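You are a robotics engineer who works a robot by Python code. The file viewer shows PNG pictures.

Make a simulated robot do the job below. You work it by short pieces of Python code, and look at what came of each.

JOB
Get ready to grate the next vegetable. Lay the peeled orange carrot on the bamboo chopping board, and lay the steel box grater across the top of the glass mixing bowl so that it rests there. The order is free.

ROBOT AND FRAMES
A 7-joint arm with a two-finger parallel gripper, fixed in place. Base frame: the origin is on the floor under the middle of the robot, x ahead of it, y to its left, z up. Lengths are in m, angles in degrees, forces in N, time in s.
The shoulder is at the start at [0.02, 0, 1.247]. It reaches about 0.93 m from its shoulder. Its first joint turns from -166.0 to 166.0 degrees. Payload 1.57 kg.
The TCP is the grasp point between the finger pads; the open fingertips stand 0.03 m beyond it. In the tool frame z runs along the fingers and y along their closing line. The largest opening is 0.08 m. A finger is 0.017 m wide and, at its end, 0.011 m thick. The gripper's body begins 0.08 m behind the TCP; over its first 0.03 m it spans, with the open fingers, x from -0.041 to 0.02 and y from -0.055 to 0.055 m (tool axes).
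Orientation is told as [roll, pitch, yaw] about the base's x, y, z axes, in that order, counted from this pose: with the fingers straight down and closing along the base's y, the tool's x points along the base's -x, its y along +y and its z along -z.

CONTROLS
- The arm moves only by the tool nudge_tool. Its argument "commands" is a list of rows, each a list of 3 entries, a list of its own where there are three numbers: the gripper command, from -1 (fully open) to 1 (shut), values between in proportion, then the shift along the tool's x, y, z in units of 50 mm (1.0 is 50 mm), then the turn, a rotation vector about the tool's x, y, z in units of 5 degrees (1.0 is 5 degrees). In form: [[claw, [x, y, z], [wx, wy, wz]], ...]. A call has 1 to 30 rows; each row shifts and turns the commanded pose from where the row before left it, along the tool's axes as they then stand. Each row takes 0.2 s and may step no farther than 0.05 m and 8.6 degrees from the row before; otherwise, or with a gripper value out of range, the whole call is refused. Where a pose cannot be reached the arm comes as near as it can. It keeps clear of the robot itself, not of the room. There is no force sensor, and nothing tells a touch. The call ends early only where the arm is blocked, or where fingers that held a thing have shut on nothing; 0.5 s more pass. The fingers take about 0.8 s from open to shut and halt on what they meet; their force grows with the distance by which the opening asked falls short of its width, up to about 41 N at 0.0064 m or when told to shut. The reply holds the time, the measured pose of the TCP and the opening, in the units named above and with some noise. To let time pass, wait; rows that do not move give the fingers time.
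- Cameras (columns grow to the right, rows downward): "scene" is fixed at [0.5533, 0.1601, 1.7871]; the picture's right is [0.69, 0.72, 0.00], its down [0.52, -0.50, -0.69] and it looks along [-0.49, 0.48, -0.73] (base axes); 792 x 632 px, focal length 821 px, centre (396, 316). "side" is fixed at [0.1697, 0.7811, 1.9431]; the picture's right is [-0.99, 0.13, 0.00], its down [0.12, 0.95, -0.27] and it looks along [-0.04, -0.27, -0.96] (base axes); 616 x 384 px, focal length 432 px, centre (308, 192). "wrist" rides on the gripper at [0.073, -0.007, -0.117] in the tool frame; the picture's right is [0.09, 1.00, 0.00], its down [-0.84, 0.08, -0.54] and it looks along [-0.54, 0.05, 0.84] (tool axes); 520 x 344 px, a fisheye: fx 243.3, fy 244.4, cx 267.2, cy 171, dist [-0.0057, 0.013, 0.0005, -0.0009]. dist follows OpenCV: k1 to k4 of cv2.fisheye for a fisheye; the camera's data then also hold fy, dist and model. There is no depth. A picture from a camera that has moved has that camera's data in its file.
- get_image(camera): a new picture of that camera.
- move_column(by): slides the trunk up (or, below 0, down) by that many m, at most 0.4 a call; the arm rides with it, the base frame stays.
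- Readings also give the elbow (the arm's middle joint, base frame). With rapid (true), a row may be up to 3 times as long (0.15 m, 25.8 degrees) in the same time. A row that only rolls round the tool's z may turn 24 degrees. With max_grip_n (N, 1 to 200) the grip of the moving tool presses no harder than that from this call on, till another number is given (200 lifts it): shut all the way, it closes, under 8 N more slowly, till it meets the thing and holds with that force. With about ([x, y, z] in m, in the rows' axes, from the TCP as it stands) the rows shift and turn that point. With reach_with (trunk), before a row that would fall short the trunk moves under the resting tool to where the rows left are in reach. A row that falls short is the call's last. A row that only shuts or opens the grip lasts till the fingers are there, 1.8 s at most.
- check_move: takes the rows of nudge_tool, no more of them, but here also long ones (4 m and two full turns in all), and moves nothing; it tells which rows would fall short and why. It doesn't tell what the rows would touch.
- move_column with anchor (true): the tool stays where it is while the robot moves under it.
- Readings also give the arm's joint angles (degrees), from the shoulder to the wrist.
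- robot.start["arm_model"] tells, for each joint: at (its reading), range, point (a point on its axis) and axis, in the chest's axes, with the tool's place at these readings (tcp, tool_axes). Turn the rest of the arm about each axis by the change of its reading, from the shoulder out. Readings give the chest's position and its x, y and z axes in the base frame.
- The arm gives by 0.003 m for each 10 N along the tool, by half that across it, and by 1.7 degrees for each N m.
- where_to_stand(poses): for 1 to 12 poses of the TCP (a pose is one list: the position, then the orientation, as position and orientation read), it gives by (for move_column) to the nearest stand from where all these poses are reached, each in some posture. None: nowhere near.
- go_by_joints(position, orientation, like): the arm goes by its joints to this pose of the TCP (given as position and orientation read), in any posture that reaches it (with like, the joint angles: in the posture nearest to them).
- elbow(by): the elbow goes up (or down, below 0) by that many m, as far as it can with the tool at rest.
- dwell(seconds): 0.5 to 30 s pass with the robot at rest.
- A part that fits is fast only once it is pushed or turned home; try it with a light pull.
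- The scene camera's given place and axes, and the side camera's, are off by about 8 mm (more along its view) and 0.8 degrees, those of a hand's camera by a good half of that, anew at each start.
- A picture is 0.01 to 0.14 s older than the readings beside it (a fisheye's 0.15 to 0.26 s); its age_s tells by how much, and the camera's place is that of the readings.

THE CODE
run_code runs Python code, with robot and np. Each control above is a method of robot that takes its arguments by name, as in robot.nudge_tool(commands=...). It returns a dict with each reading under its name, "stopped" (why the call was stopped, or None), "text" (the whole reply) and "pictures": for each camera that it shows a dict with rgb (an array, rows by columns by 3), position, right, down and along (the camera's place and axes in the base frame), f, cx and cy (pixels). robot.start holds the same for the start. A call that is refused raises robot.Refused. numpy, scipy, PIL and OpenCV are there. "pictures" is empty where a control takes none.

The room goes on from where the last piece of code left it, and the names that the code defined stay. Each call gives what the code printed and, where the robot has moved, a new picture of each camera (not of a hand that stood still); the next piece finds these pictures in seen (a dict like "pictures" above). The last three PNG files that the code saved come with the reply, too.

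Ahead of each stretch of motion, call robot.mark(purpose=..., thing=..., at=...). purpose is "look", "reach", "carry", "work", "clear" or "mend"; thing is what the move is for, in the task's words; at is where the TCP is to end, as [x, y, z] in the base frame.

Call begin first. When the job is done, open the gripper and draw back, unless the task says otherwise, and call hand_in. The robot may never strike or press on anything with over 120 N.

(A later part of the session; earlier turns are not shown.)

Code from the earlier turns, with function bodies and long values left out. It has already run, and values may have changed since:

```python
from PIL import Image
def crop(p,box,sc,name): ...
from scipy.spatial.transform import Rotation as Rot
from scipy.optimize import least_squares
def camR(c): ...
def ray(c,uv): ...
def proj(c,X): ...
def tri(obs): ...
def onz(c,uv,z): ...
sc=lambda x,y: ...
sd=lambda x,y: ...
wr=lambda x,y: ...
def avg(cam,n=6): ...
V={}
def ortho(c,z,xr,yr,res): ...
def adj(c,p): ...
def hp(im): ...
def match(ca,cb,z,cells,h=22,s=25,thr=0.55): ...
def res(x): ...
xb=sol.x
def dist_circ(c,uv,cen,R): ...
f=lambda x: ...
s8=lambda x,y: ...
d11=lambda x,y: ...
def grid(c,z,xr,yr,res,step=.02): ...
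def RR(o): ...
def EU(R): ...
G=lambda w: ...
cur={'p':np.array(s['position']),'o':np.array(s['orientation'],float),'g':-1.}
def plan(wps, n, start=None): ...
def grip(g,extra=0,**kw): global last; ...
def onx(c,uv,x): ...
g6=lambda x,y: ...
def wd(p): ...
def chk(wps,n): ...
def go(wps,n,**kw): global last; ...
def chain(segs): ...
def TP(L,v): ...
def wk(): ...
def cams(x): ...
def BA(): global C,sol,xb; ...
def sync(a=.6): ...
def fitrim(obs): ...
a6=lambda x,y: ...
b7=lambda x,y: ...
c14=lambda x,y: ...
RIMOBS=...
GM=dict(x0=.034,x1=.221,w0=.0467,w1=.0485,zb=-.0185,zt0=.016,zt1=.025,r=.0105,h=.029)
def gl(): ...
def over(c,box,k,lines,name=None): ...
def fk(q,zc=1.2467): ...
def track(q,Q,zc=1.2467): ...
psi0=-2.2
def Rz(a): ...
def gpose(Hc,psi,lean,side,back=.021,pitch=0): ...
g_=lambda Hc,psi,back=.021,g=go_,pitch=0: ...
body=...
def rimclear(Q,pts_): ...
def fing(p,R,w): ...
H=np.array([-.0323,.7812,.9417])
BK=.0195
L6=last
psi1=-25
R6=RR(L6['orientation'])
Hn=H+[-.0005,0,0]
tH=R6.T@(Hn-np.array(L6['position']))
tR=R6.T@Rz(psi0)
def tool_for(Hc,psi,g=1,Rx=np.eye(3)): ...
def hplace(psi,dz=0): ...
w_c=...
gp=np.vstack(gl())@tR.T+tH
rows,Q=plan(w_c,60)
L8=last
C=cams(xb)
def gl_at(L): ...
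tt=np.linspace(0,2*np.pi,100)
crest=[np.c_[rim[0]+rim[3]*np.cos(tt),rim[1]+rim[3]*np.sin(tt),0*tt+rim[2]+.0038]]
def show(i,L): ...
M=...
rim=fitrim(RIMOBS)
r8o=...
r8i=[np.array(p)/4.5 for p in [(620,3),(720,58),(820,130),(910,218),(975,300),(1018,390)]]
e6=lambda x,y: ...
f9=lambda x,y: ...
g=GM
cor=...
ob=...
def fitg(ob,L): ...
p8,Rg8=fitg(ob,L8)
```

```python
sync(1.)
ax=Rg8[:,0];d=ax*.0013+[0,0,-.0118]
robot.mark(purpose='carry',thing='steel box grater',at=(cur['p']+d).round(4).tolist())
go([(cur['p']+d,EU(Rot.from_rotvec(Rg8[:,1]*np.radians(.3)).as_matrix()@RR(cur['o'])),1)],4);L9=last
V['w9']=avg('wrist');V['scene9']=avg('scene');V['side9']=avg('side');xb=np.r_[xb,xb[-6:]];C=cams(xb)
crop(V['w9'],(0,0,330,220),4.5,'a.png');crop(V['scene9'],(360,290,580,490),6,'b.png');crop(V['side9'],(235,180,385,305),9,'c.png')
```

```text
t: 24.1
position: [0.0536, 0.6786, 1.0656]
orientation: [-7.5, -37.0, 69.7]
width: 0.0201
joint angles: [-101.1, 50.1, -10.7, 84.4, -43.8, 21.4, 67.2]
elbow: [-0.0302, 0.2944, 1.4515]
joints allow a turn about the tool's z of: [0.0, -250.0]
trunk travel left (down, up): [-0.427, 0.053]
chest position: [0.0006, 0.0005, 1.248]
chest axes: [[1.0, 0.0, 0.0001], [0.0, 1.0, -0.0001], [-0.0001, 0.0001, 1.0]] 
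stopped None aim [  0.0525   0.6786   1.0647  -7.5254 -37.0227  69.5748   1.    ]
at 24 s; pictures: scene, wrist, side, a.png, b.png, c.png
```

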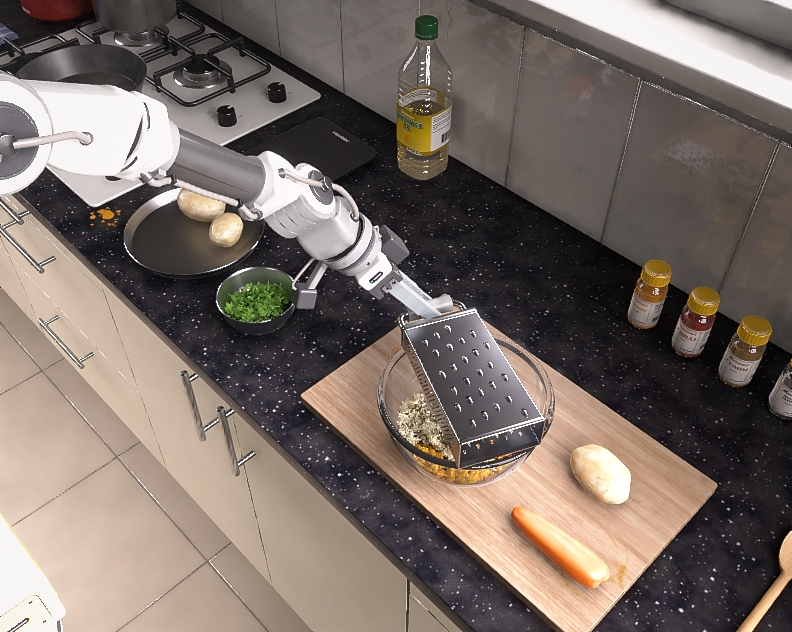

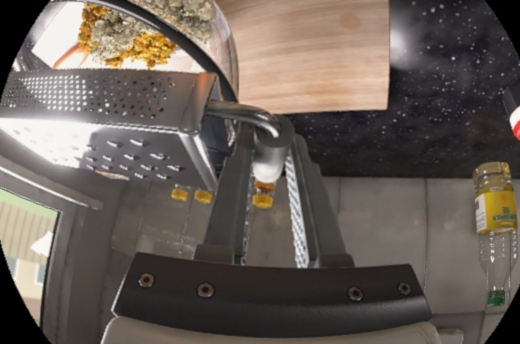

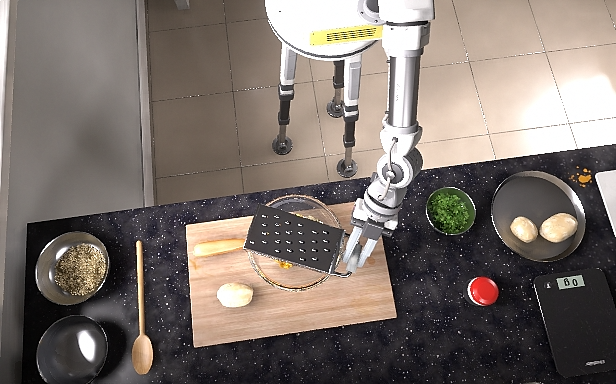

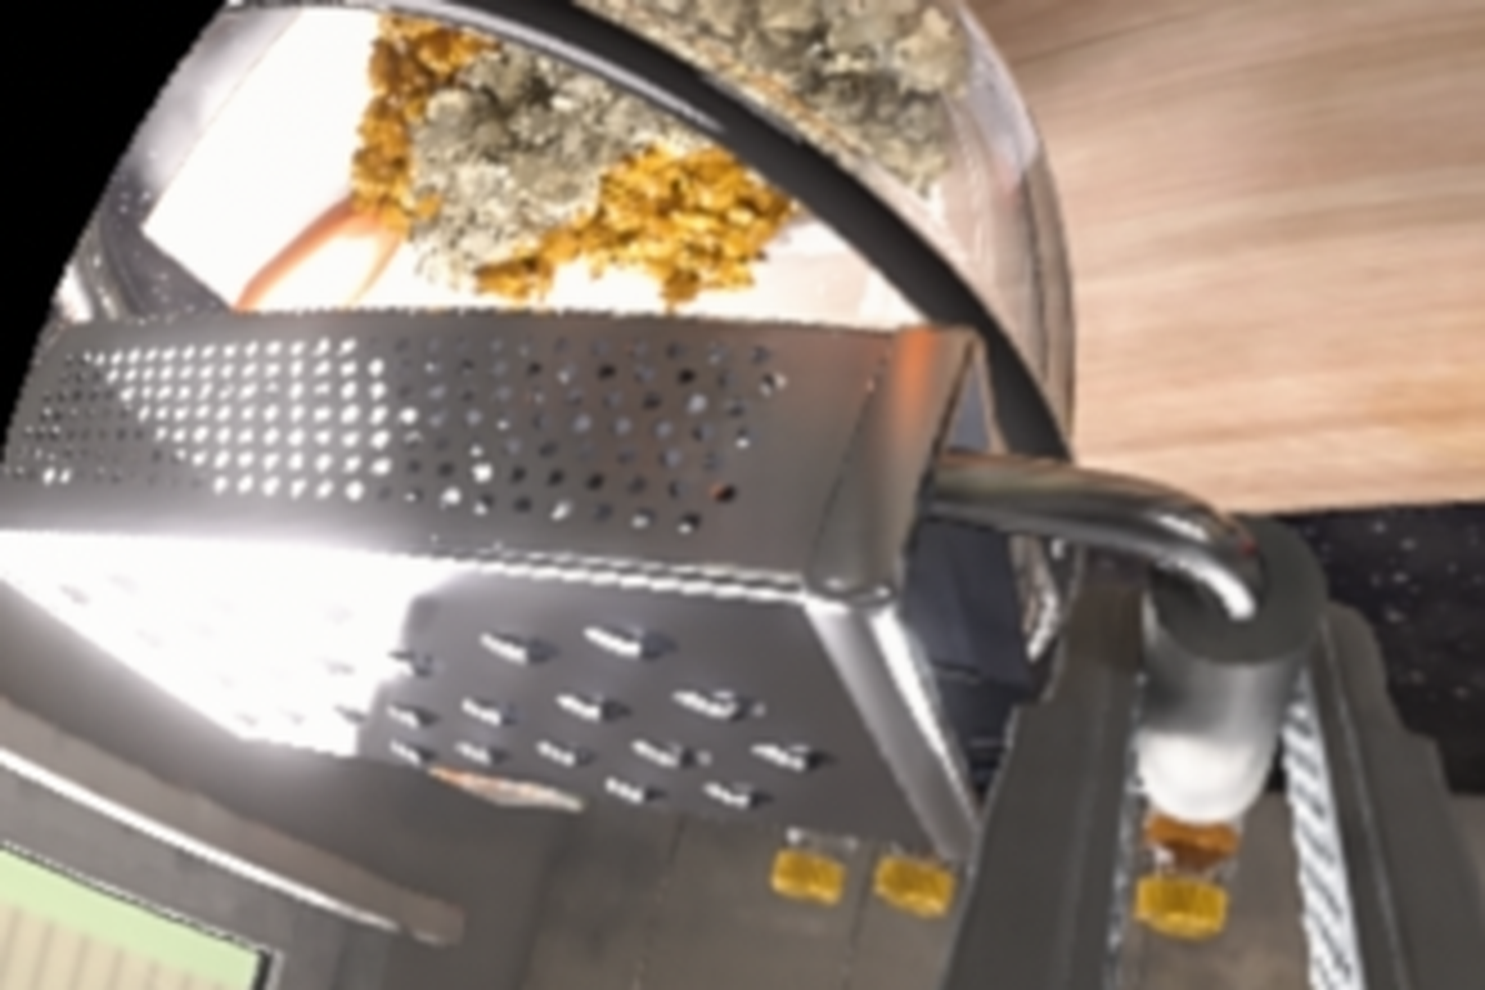

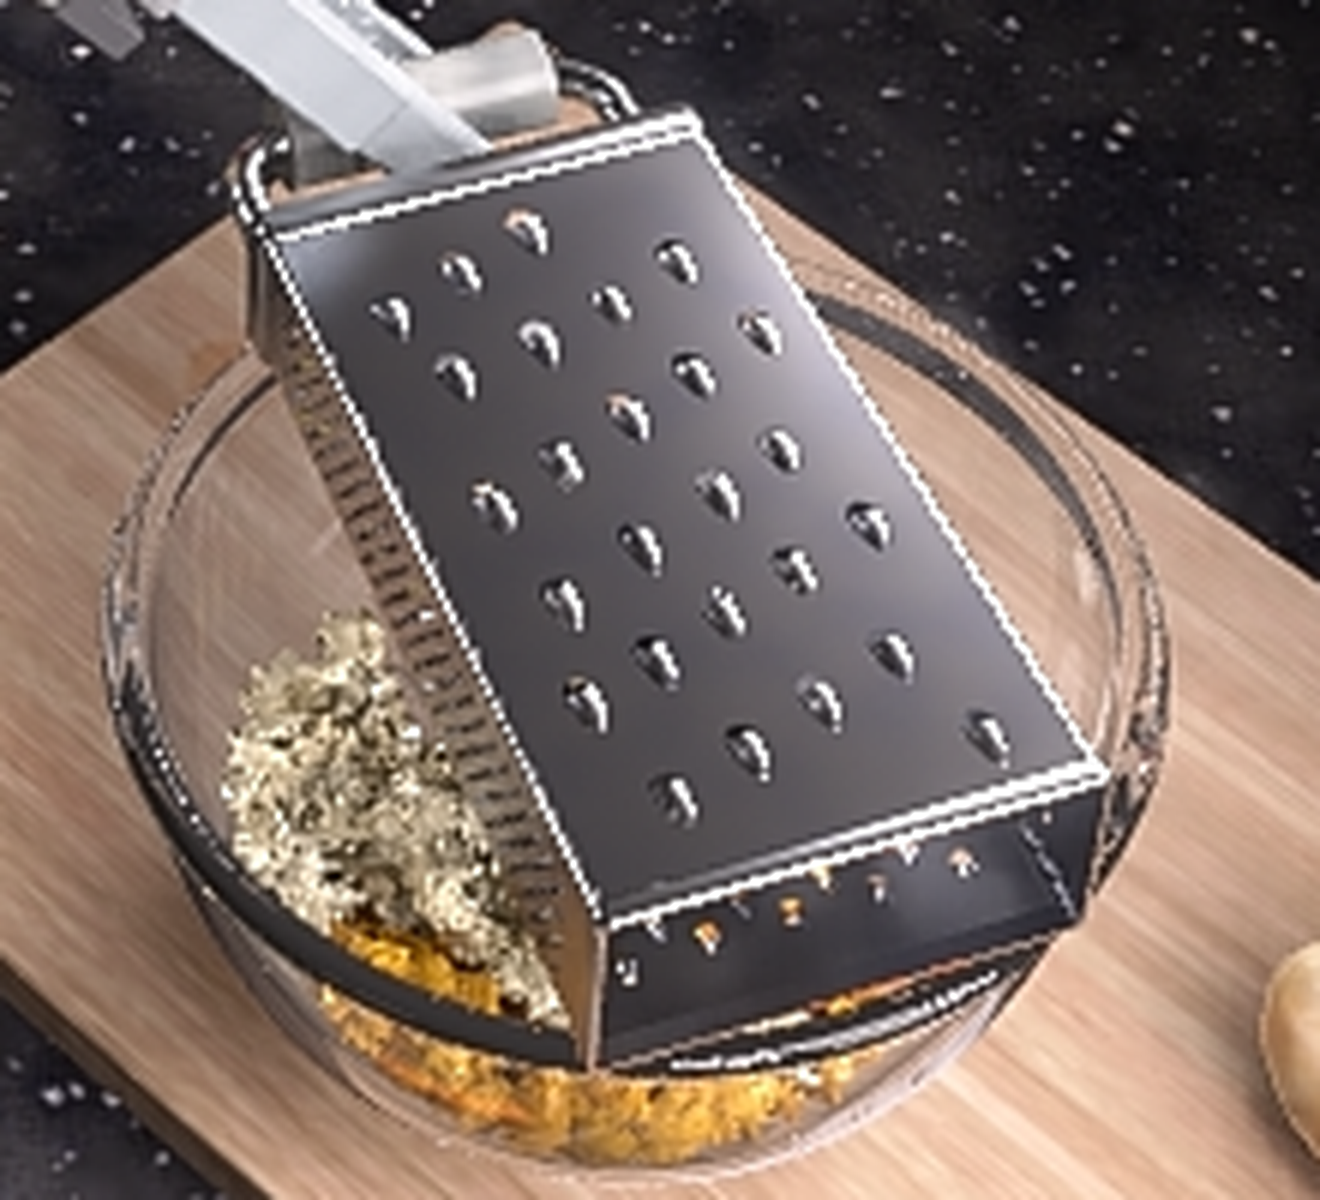

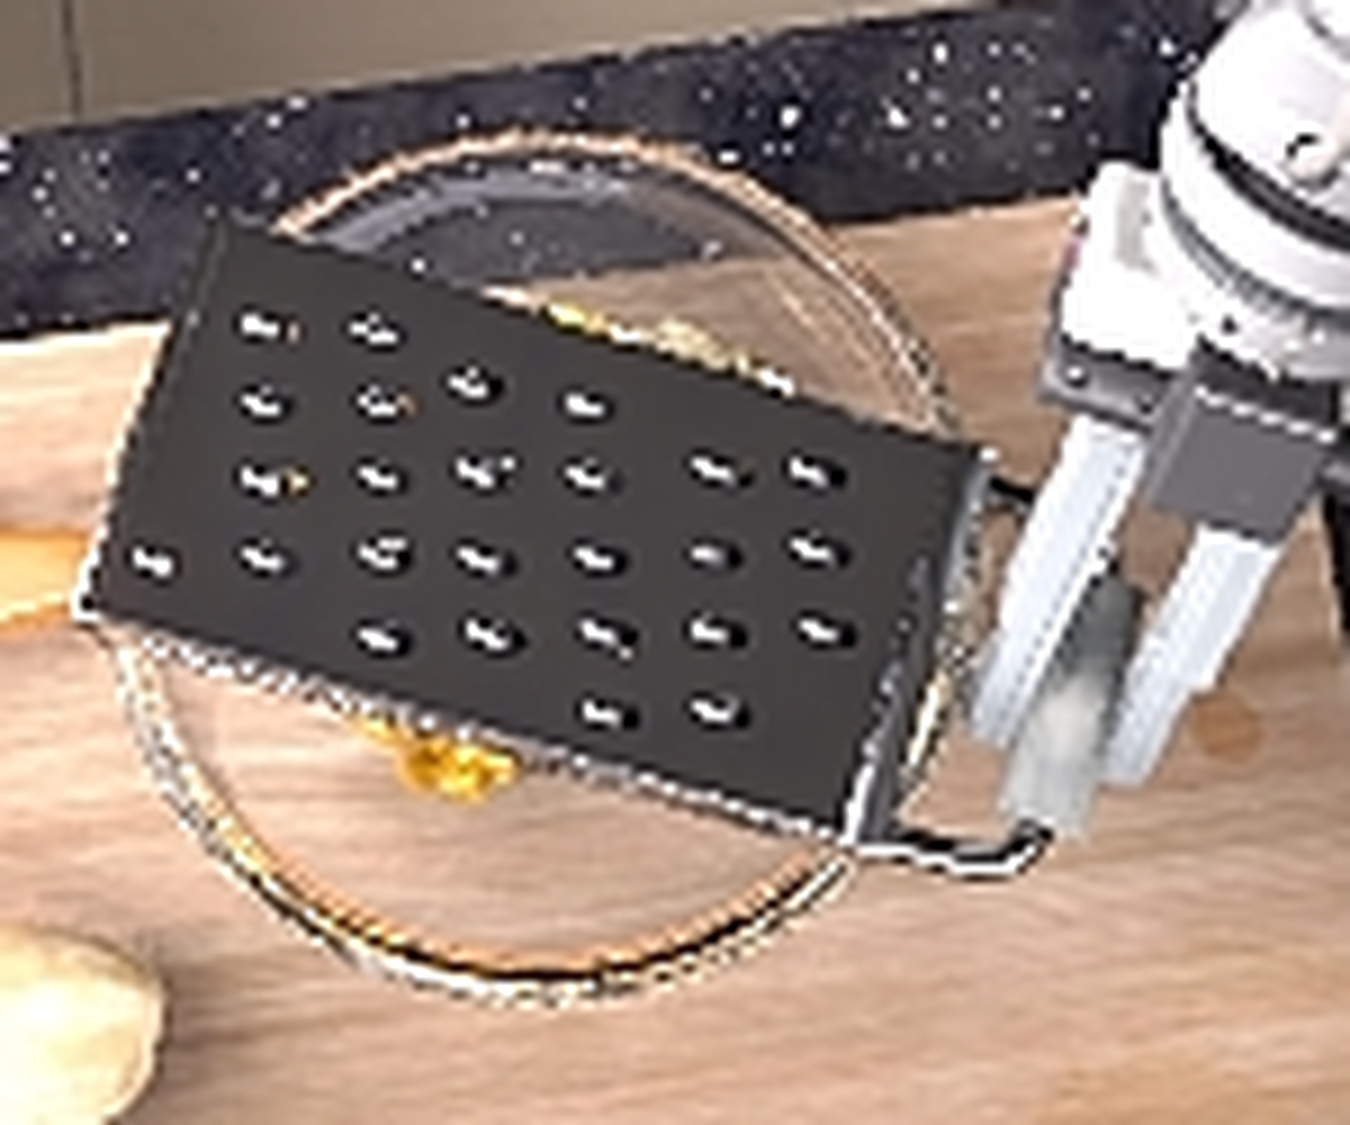

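```python
M+=[('scene','w9',match(C['scene'],C['w9'],xb[18],[(u,v) for u in range(430,540,30) for v in range(150,430,30)]+[(u,v) for u in range(560,720,40) for v in (150,200)],h=16,s=9))]
import io,contextlib
with contextlib.redirect_stdout(io.StringIO()): BA()
r9o=[np.array(p)/4.5 for p in [(580,3),(700,68),(810,140),(900,220),(975,295),(1035,380),(1070,445)]]
r9i=[np.array(p)/4.5 for p in [(420,12),(520,35),(620,78),(720,140),(810,210),(880,275)]]
rim=fitrim(RIMOBS+[('w8',r8o[:7],.0005,1),('w8',r8i,.0005,-1),('w9',r9o,.0005,1),('w9',r9i,.0005,-1)])
ob=[('scene9','G1',e6(256,216)),('scene9','G2',e6(694,110)),('scene9','G3',e6(603,922)),('scene9','G4',e6(1110,773)),('scene9','B3',e6(594,1072)),('scene9','B4',e6(1085,924)),('scene9','B1',e6(252,338)),
('side9','G3',f9(216,214)),('side9','G4',f9(78,614)),('side9','G1',f9(994,455)),('side9','G2',f9(884,852)),
('w9','B1',np.array([978,330])/4.5),('w9','G1',np.array([894,594])/4.5),('w9','B3',np.array([62,319])/4.5),('w9','G4',np.array([254,734])/4.5)]
p9,Rg9=fitg(ob,L9)
```

```text
rim [0.1755 0.6343 1.0301 0.1005 0.0032] [ 0.4  0.1  2.3  2.   1.9  1.1  0.3  0.4  0.6  0.3  1.4  1.6  0.7  0.1 -1.2 -0.   0.6  1.   1.5  0.2 -0.7 -0.4 -0.7 -0.1 -0.6  0.3 -0.3  0.   1.   1.  -0.2
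  0.6 -0.8 -1.5 -1.5 -0.9 -1.3 -0.7  0.1  1.7 -0.7 -1.4 -0.3  1.4  1.  -0.4  0.7  2.  -0.2 -1.6 -2.4 -1.1 -1.1 -0.6 -1.  -1.4 -1.8 -2.1  0.3  0.3 -0.1 -0.5
 -0.4 -0.2 -0.1 -0.8 -1.  -0.8 -0.5  0.   0.2  0.3 -0.2 -0.4 -1.1 -1.2 -2.8  0.7 -0.4 -0.2 -0.6  0.5  0.9  2.   2.1  3.   2.8  1.8  0.8  0.3]
[-0.0005 -0.0006 -0.0009 -0.002  -0.0026 -0.0006] [-0.1  0.2 -1.4 -0.3  0.3  0.5 -0.3  0.8 -0.2 -0.4 -0.9 -0.1  0.6 -0.4 -0.1 -0.2 -0.1  0.2 -0.   0.4 -0.2  0.5 -0.6  0.7  0.4 -0.6  0.3  1.  -0.2 -0.2]
[0.06056859 0.68844635 1.05108094] [ -0.04485414  -0.10344645 -24.77553923]
B1 [0.0719 0.6318 1.0327] radius 0.1037 above -0.0005
B2 [0.111  0.7166 1.0326] radius 0.1045 above -0.0006
B3 [0.2409 0.5518 1.033 ] radius 0.1053 above -0.0002
B4 [0.2816 0.6398 1.0329] radius 0.1062 above -0.0003
at 24 s; pictures: none, as the robot has not moved
```

```python
sync(1.)
zt=RR(cur['o'])[:,2];p_rel=cur['p'].copy();p_end=p_rel-zt*.10+[-.025,0,.03]
robot.mark(purpose='clear',thing='steel box grater',at=p_end.round(4).tolist())
grip(G(.028));L10=last
V['w10']=avg('wrist');V['scene10']=avg('scene');V['side10']=avg('side')
crop(V['w10'],(0,0,330,220),4.5,'a.png');crop(V['scene10'],(360,290,580,490),6,'b.png');crop(V['side10'],(235,180,385,305),9,'c.png')
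```

```text
t: 24.7
position: [0.0538, 0.6787, 1.0657]
orientation: [-7.5, -37.0, 69.7]
width: 0.0283
joint angles: [-101.1, 50.1, -10.7, 84.3, -43.8, 21.4, 67.1]
elbow: [-0.0301, 0.2937, 1.4534]
joints allow a turn about the tool's z of: [0.0, -250.0]
trunk travel left (down, up): [-0.427, 0.053]
chest position: [0.0006, 0.0004, 1.248]
chest axes: [[1.0, 0.0, 0.0], [0.0, 1.0, 0.0], [0.0, 0.0, 1.0]]
at 25 s; pictures: scene, wrist, side, a.png, b.png, c.png
```

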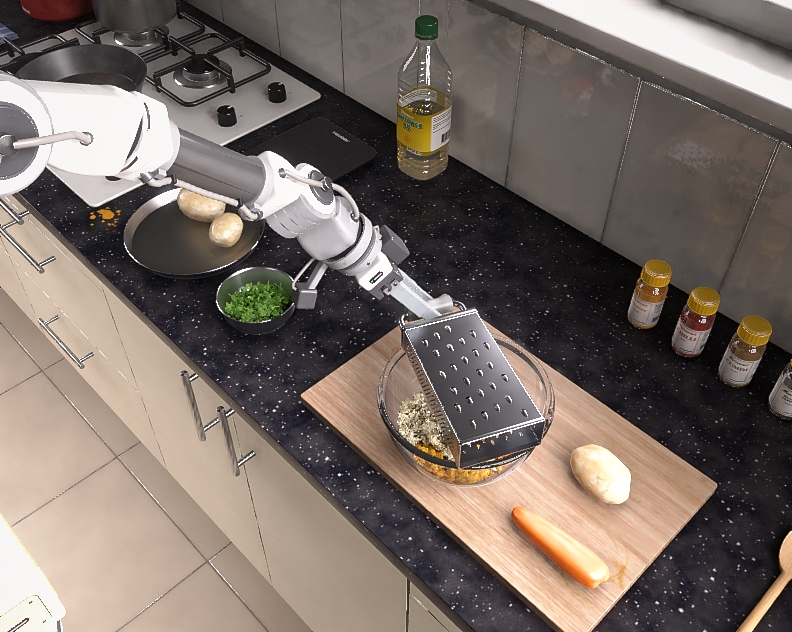

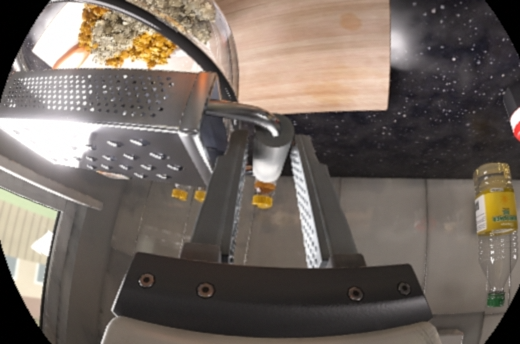

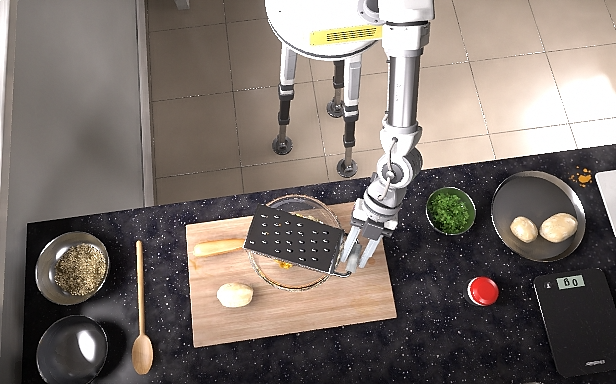

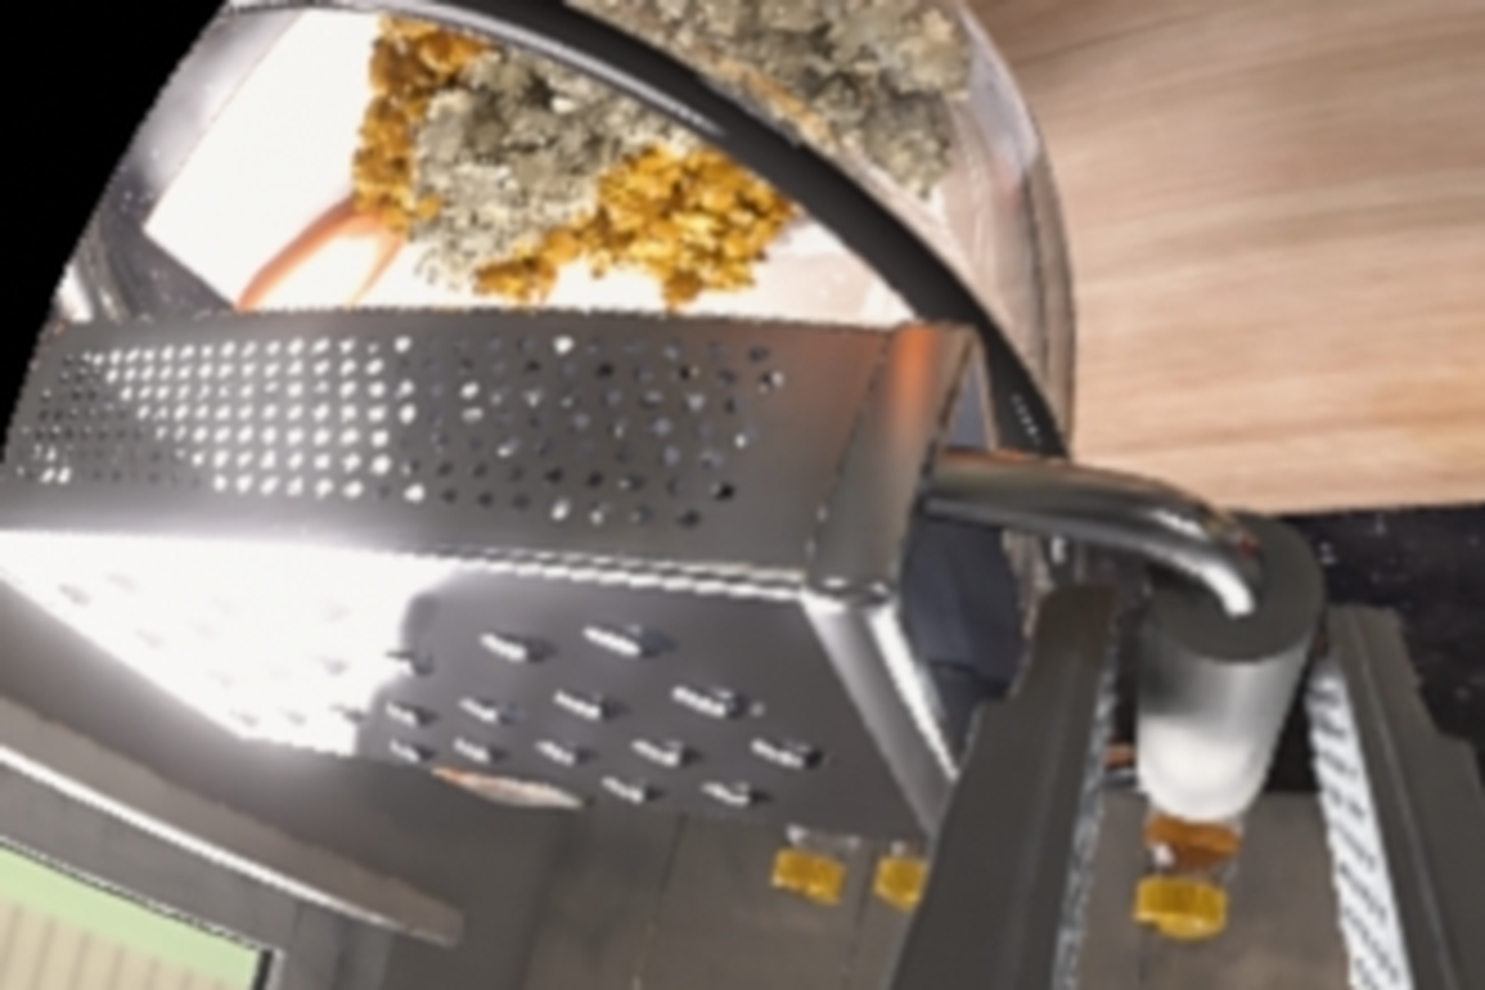

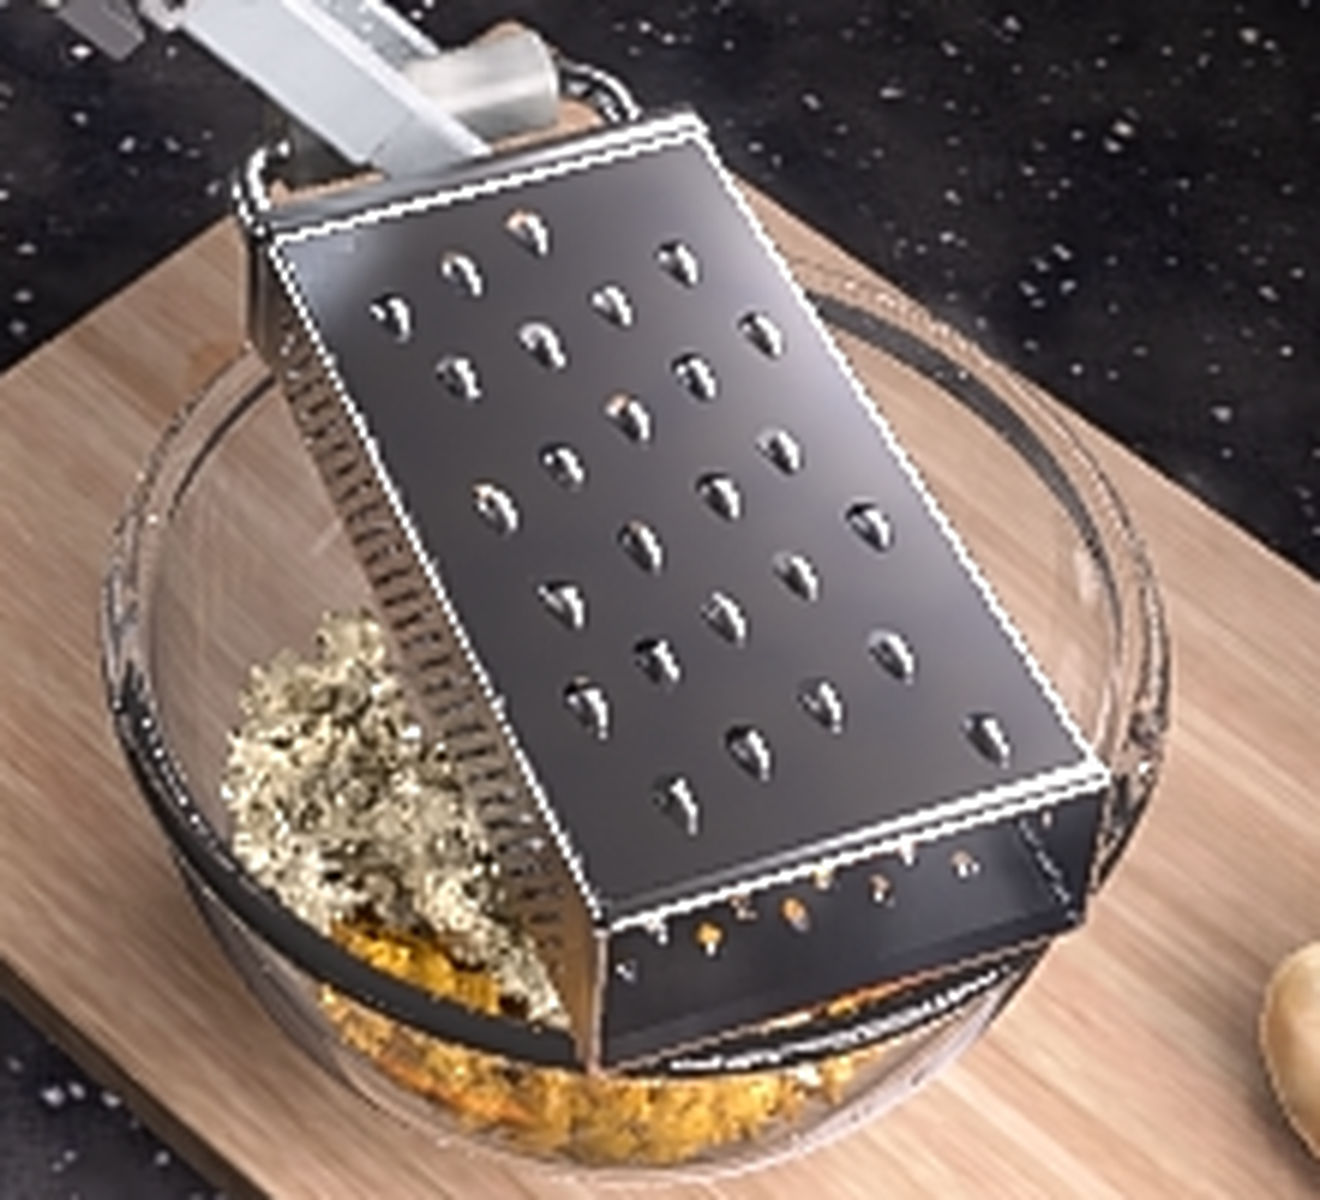

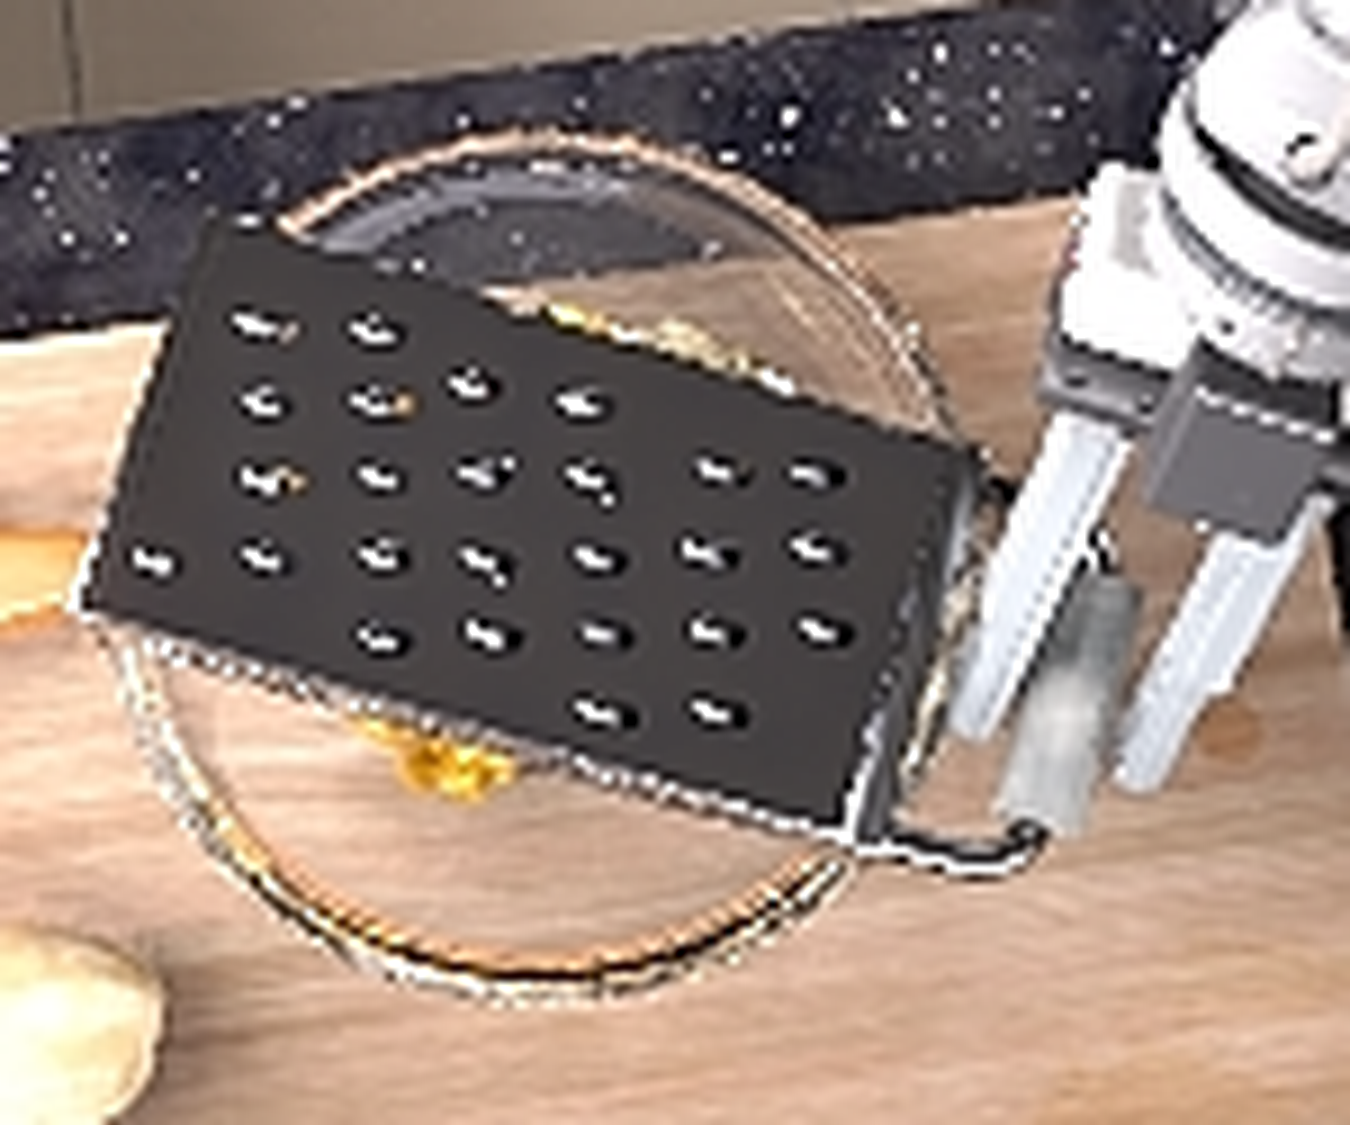

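```python
o_=cur['o'].copy()
p_end=p_rel-zt*.11+[-.035,0,.035]
robot.mark(purpose='clear',thing='steel box grater',at=p_end.round(4).tolist())
go([(p_rel-zt*.03,o_,G(.028)),(p_rel-zt*.06,o_,G(.028)),(p_end,o_+[0,8,0],-1)],10)
S=avg('scene');D=avg('side')
crop(S,(360,280,660,610),4,'a.png');crop(D,(170,170,410,355),6,'b.png')
Image.fromarray(np.clip(abs(S['rgb'].astype(int)-V['scene']['rgb'])*2,0,255).astype(np.uint8)).save('c.png')
```

```text
t: 27.2
position: [-0.0162, 0.62, 1.1864]
orientation: [-7.5, -29.3, 69.7]
width: 0.0799
joint angles: [-96.9, 34.0, 5.9, 87.1, -37.3, 43.5, 57.5]
elbow: [-0.012, 0.2295, 1.5272]
joints allow a turn about the tool's z of: [20.0, -240.0]
trunk travel left (down, up): [-0.427, 0.053]
chest position: [0.0005, 0.0003, 1.2481]
chest axes: [[1.0, 0.0, 0.0001], [0.0, 1.0, 0.0001], [-0.0001, -0.0001, 1.0]] 
stopped None aim [ -0.0176   0.622    1.1877  -7.5    -29.      69.7     -1.    ]
at 27 s; pictures: scene, wrist, side, a.png, b.png, c.png
```

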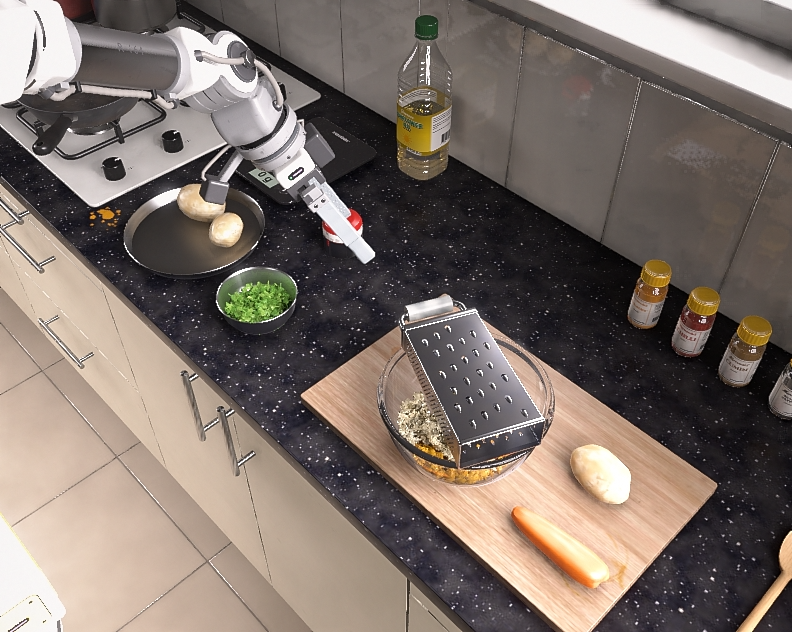

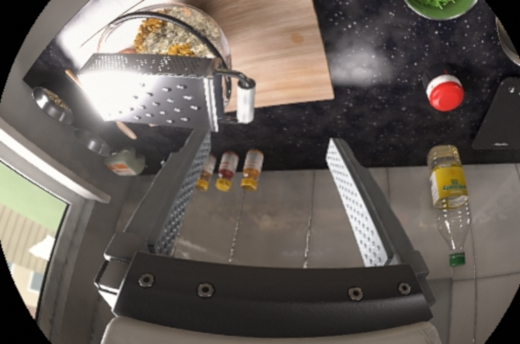

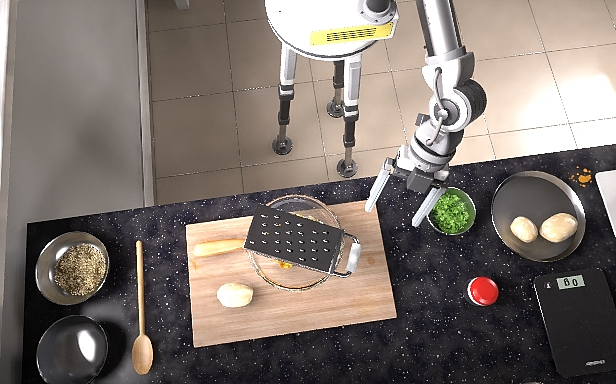

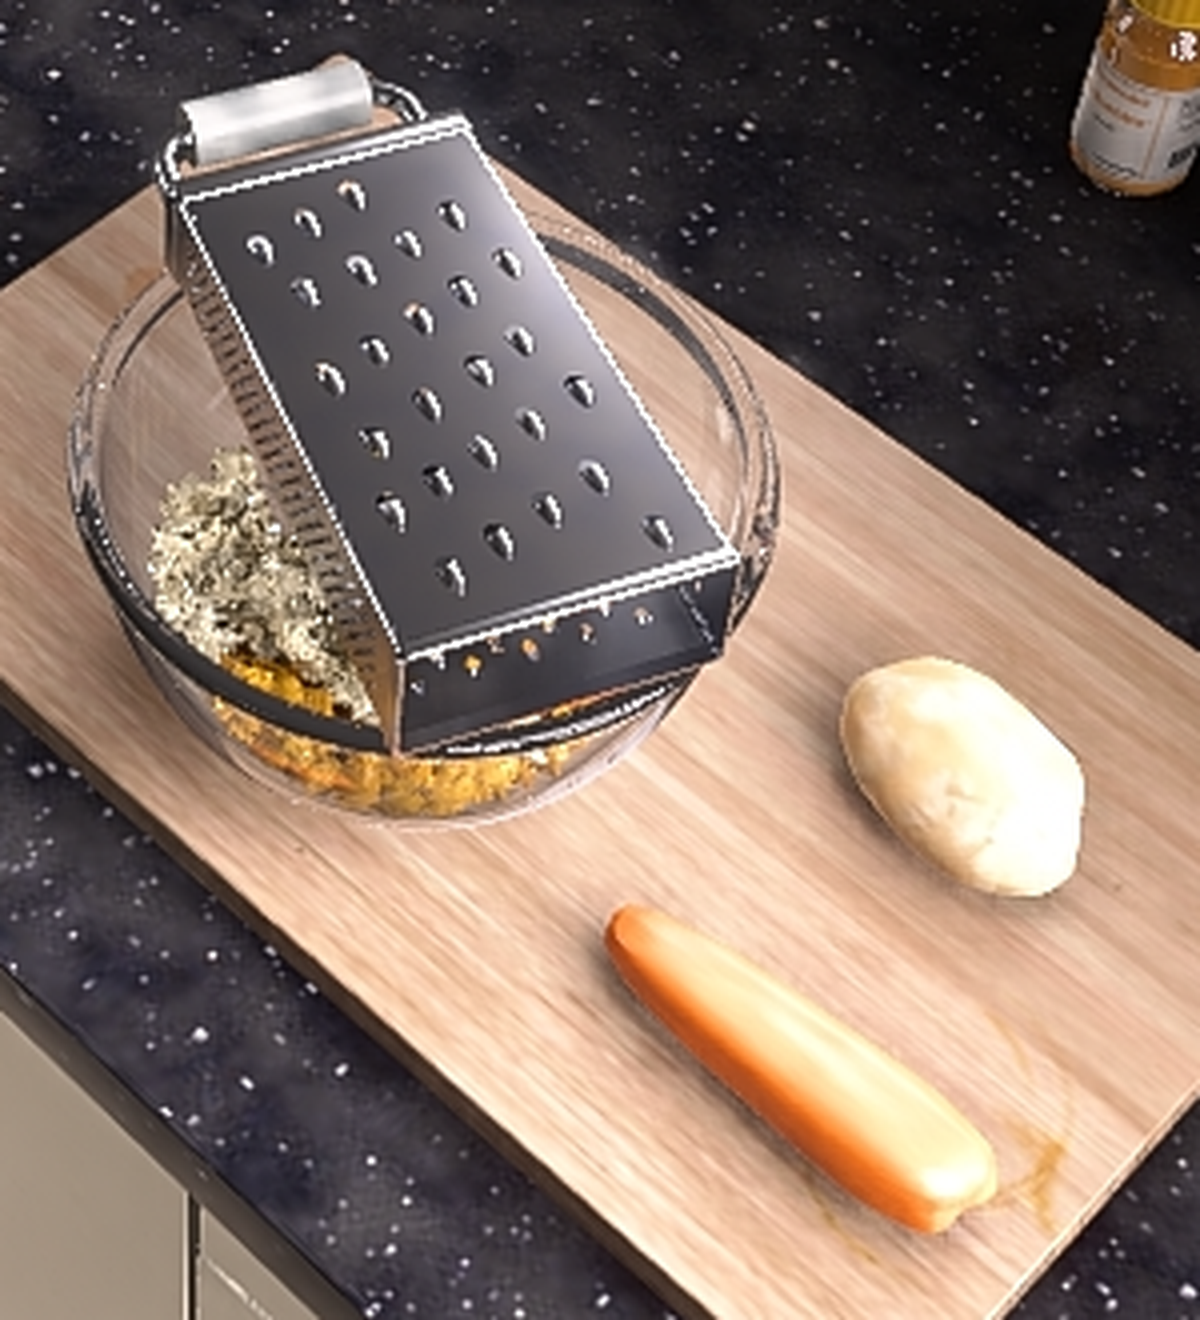

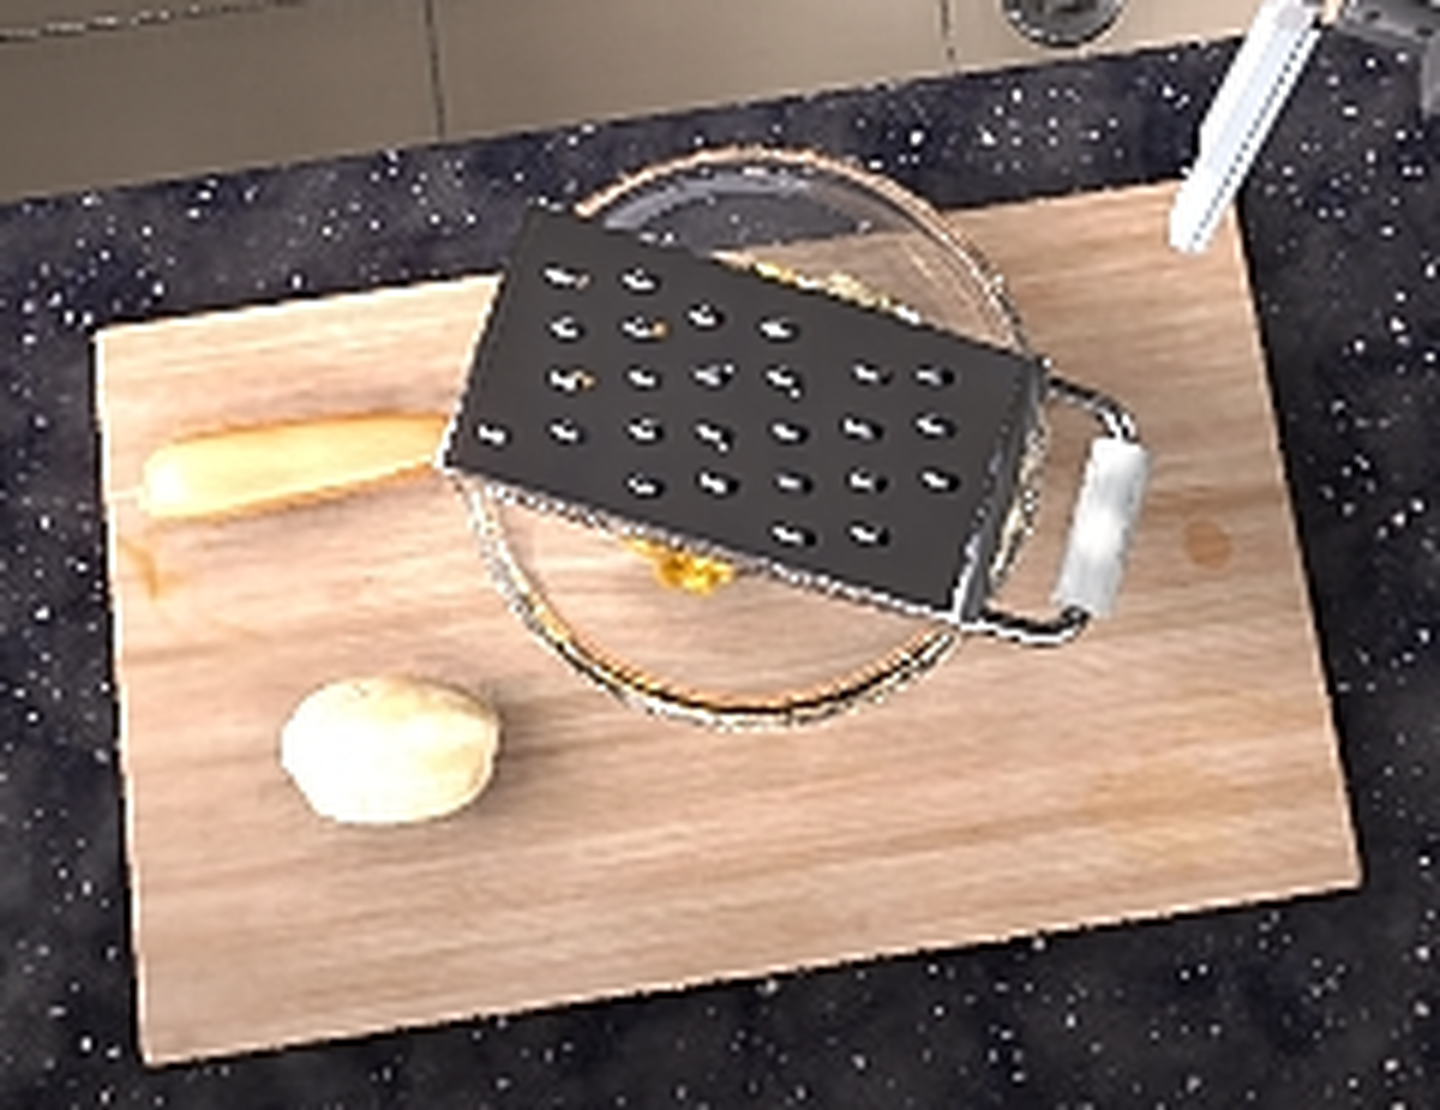

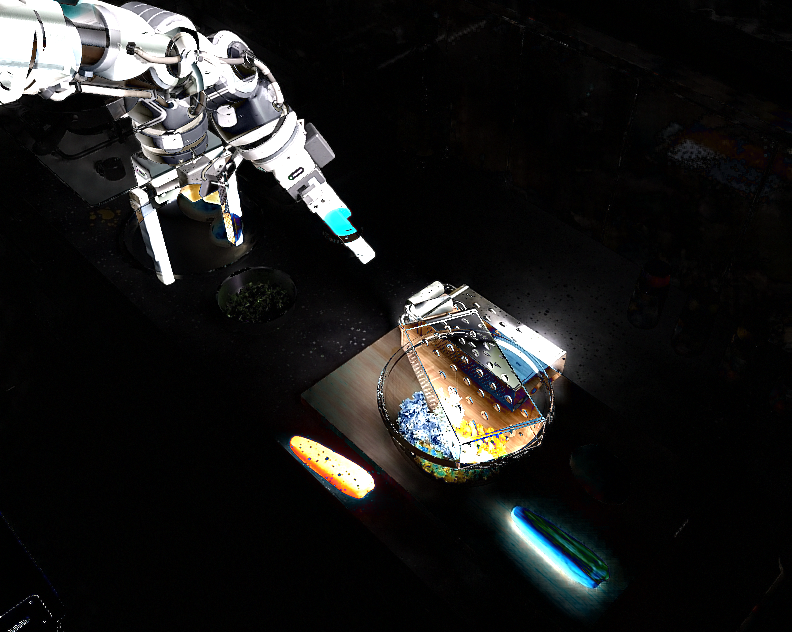

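Request:
hand_in()

```text
Handed in.
```

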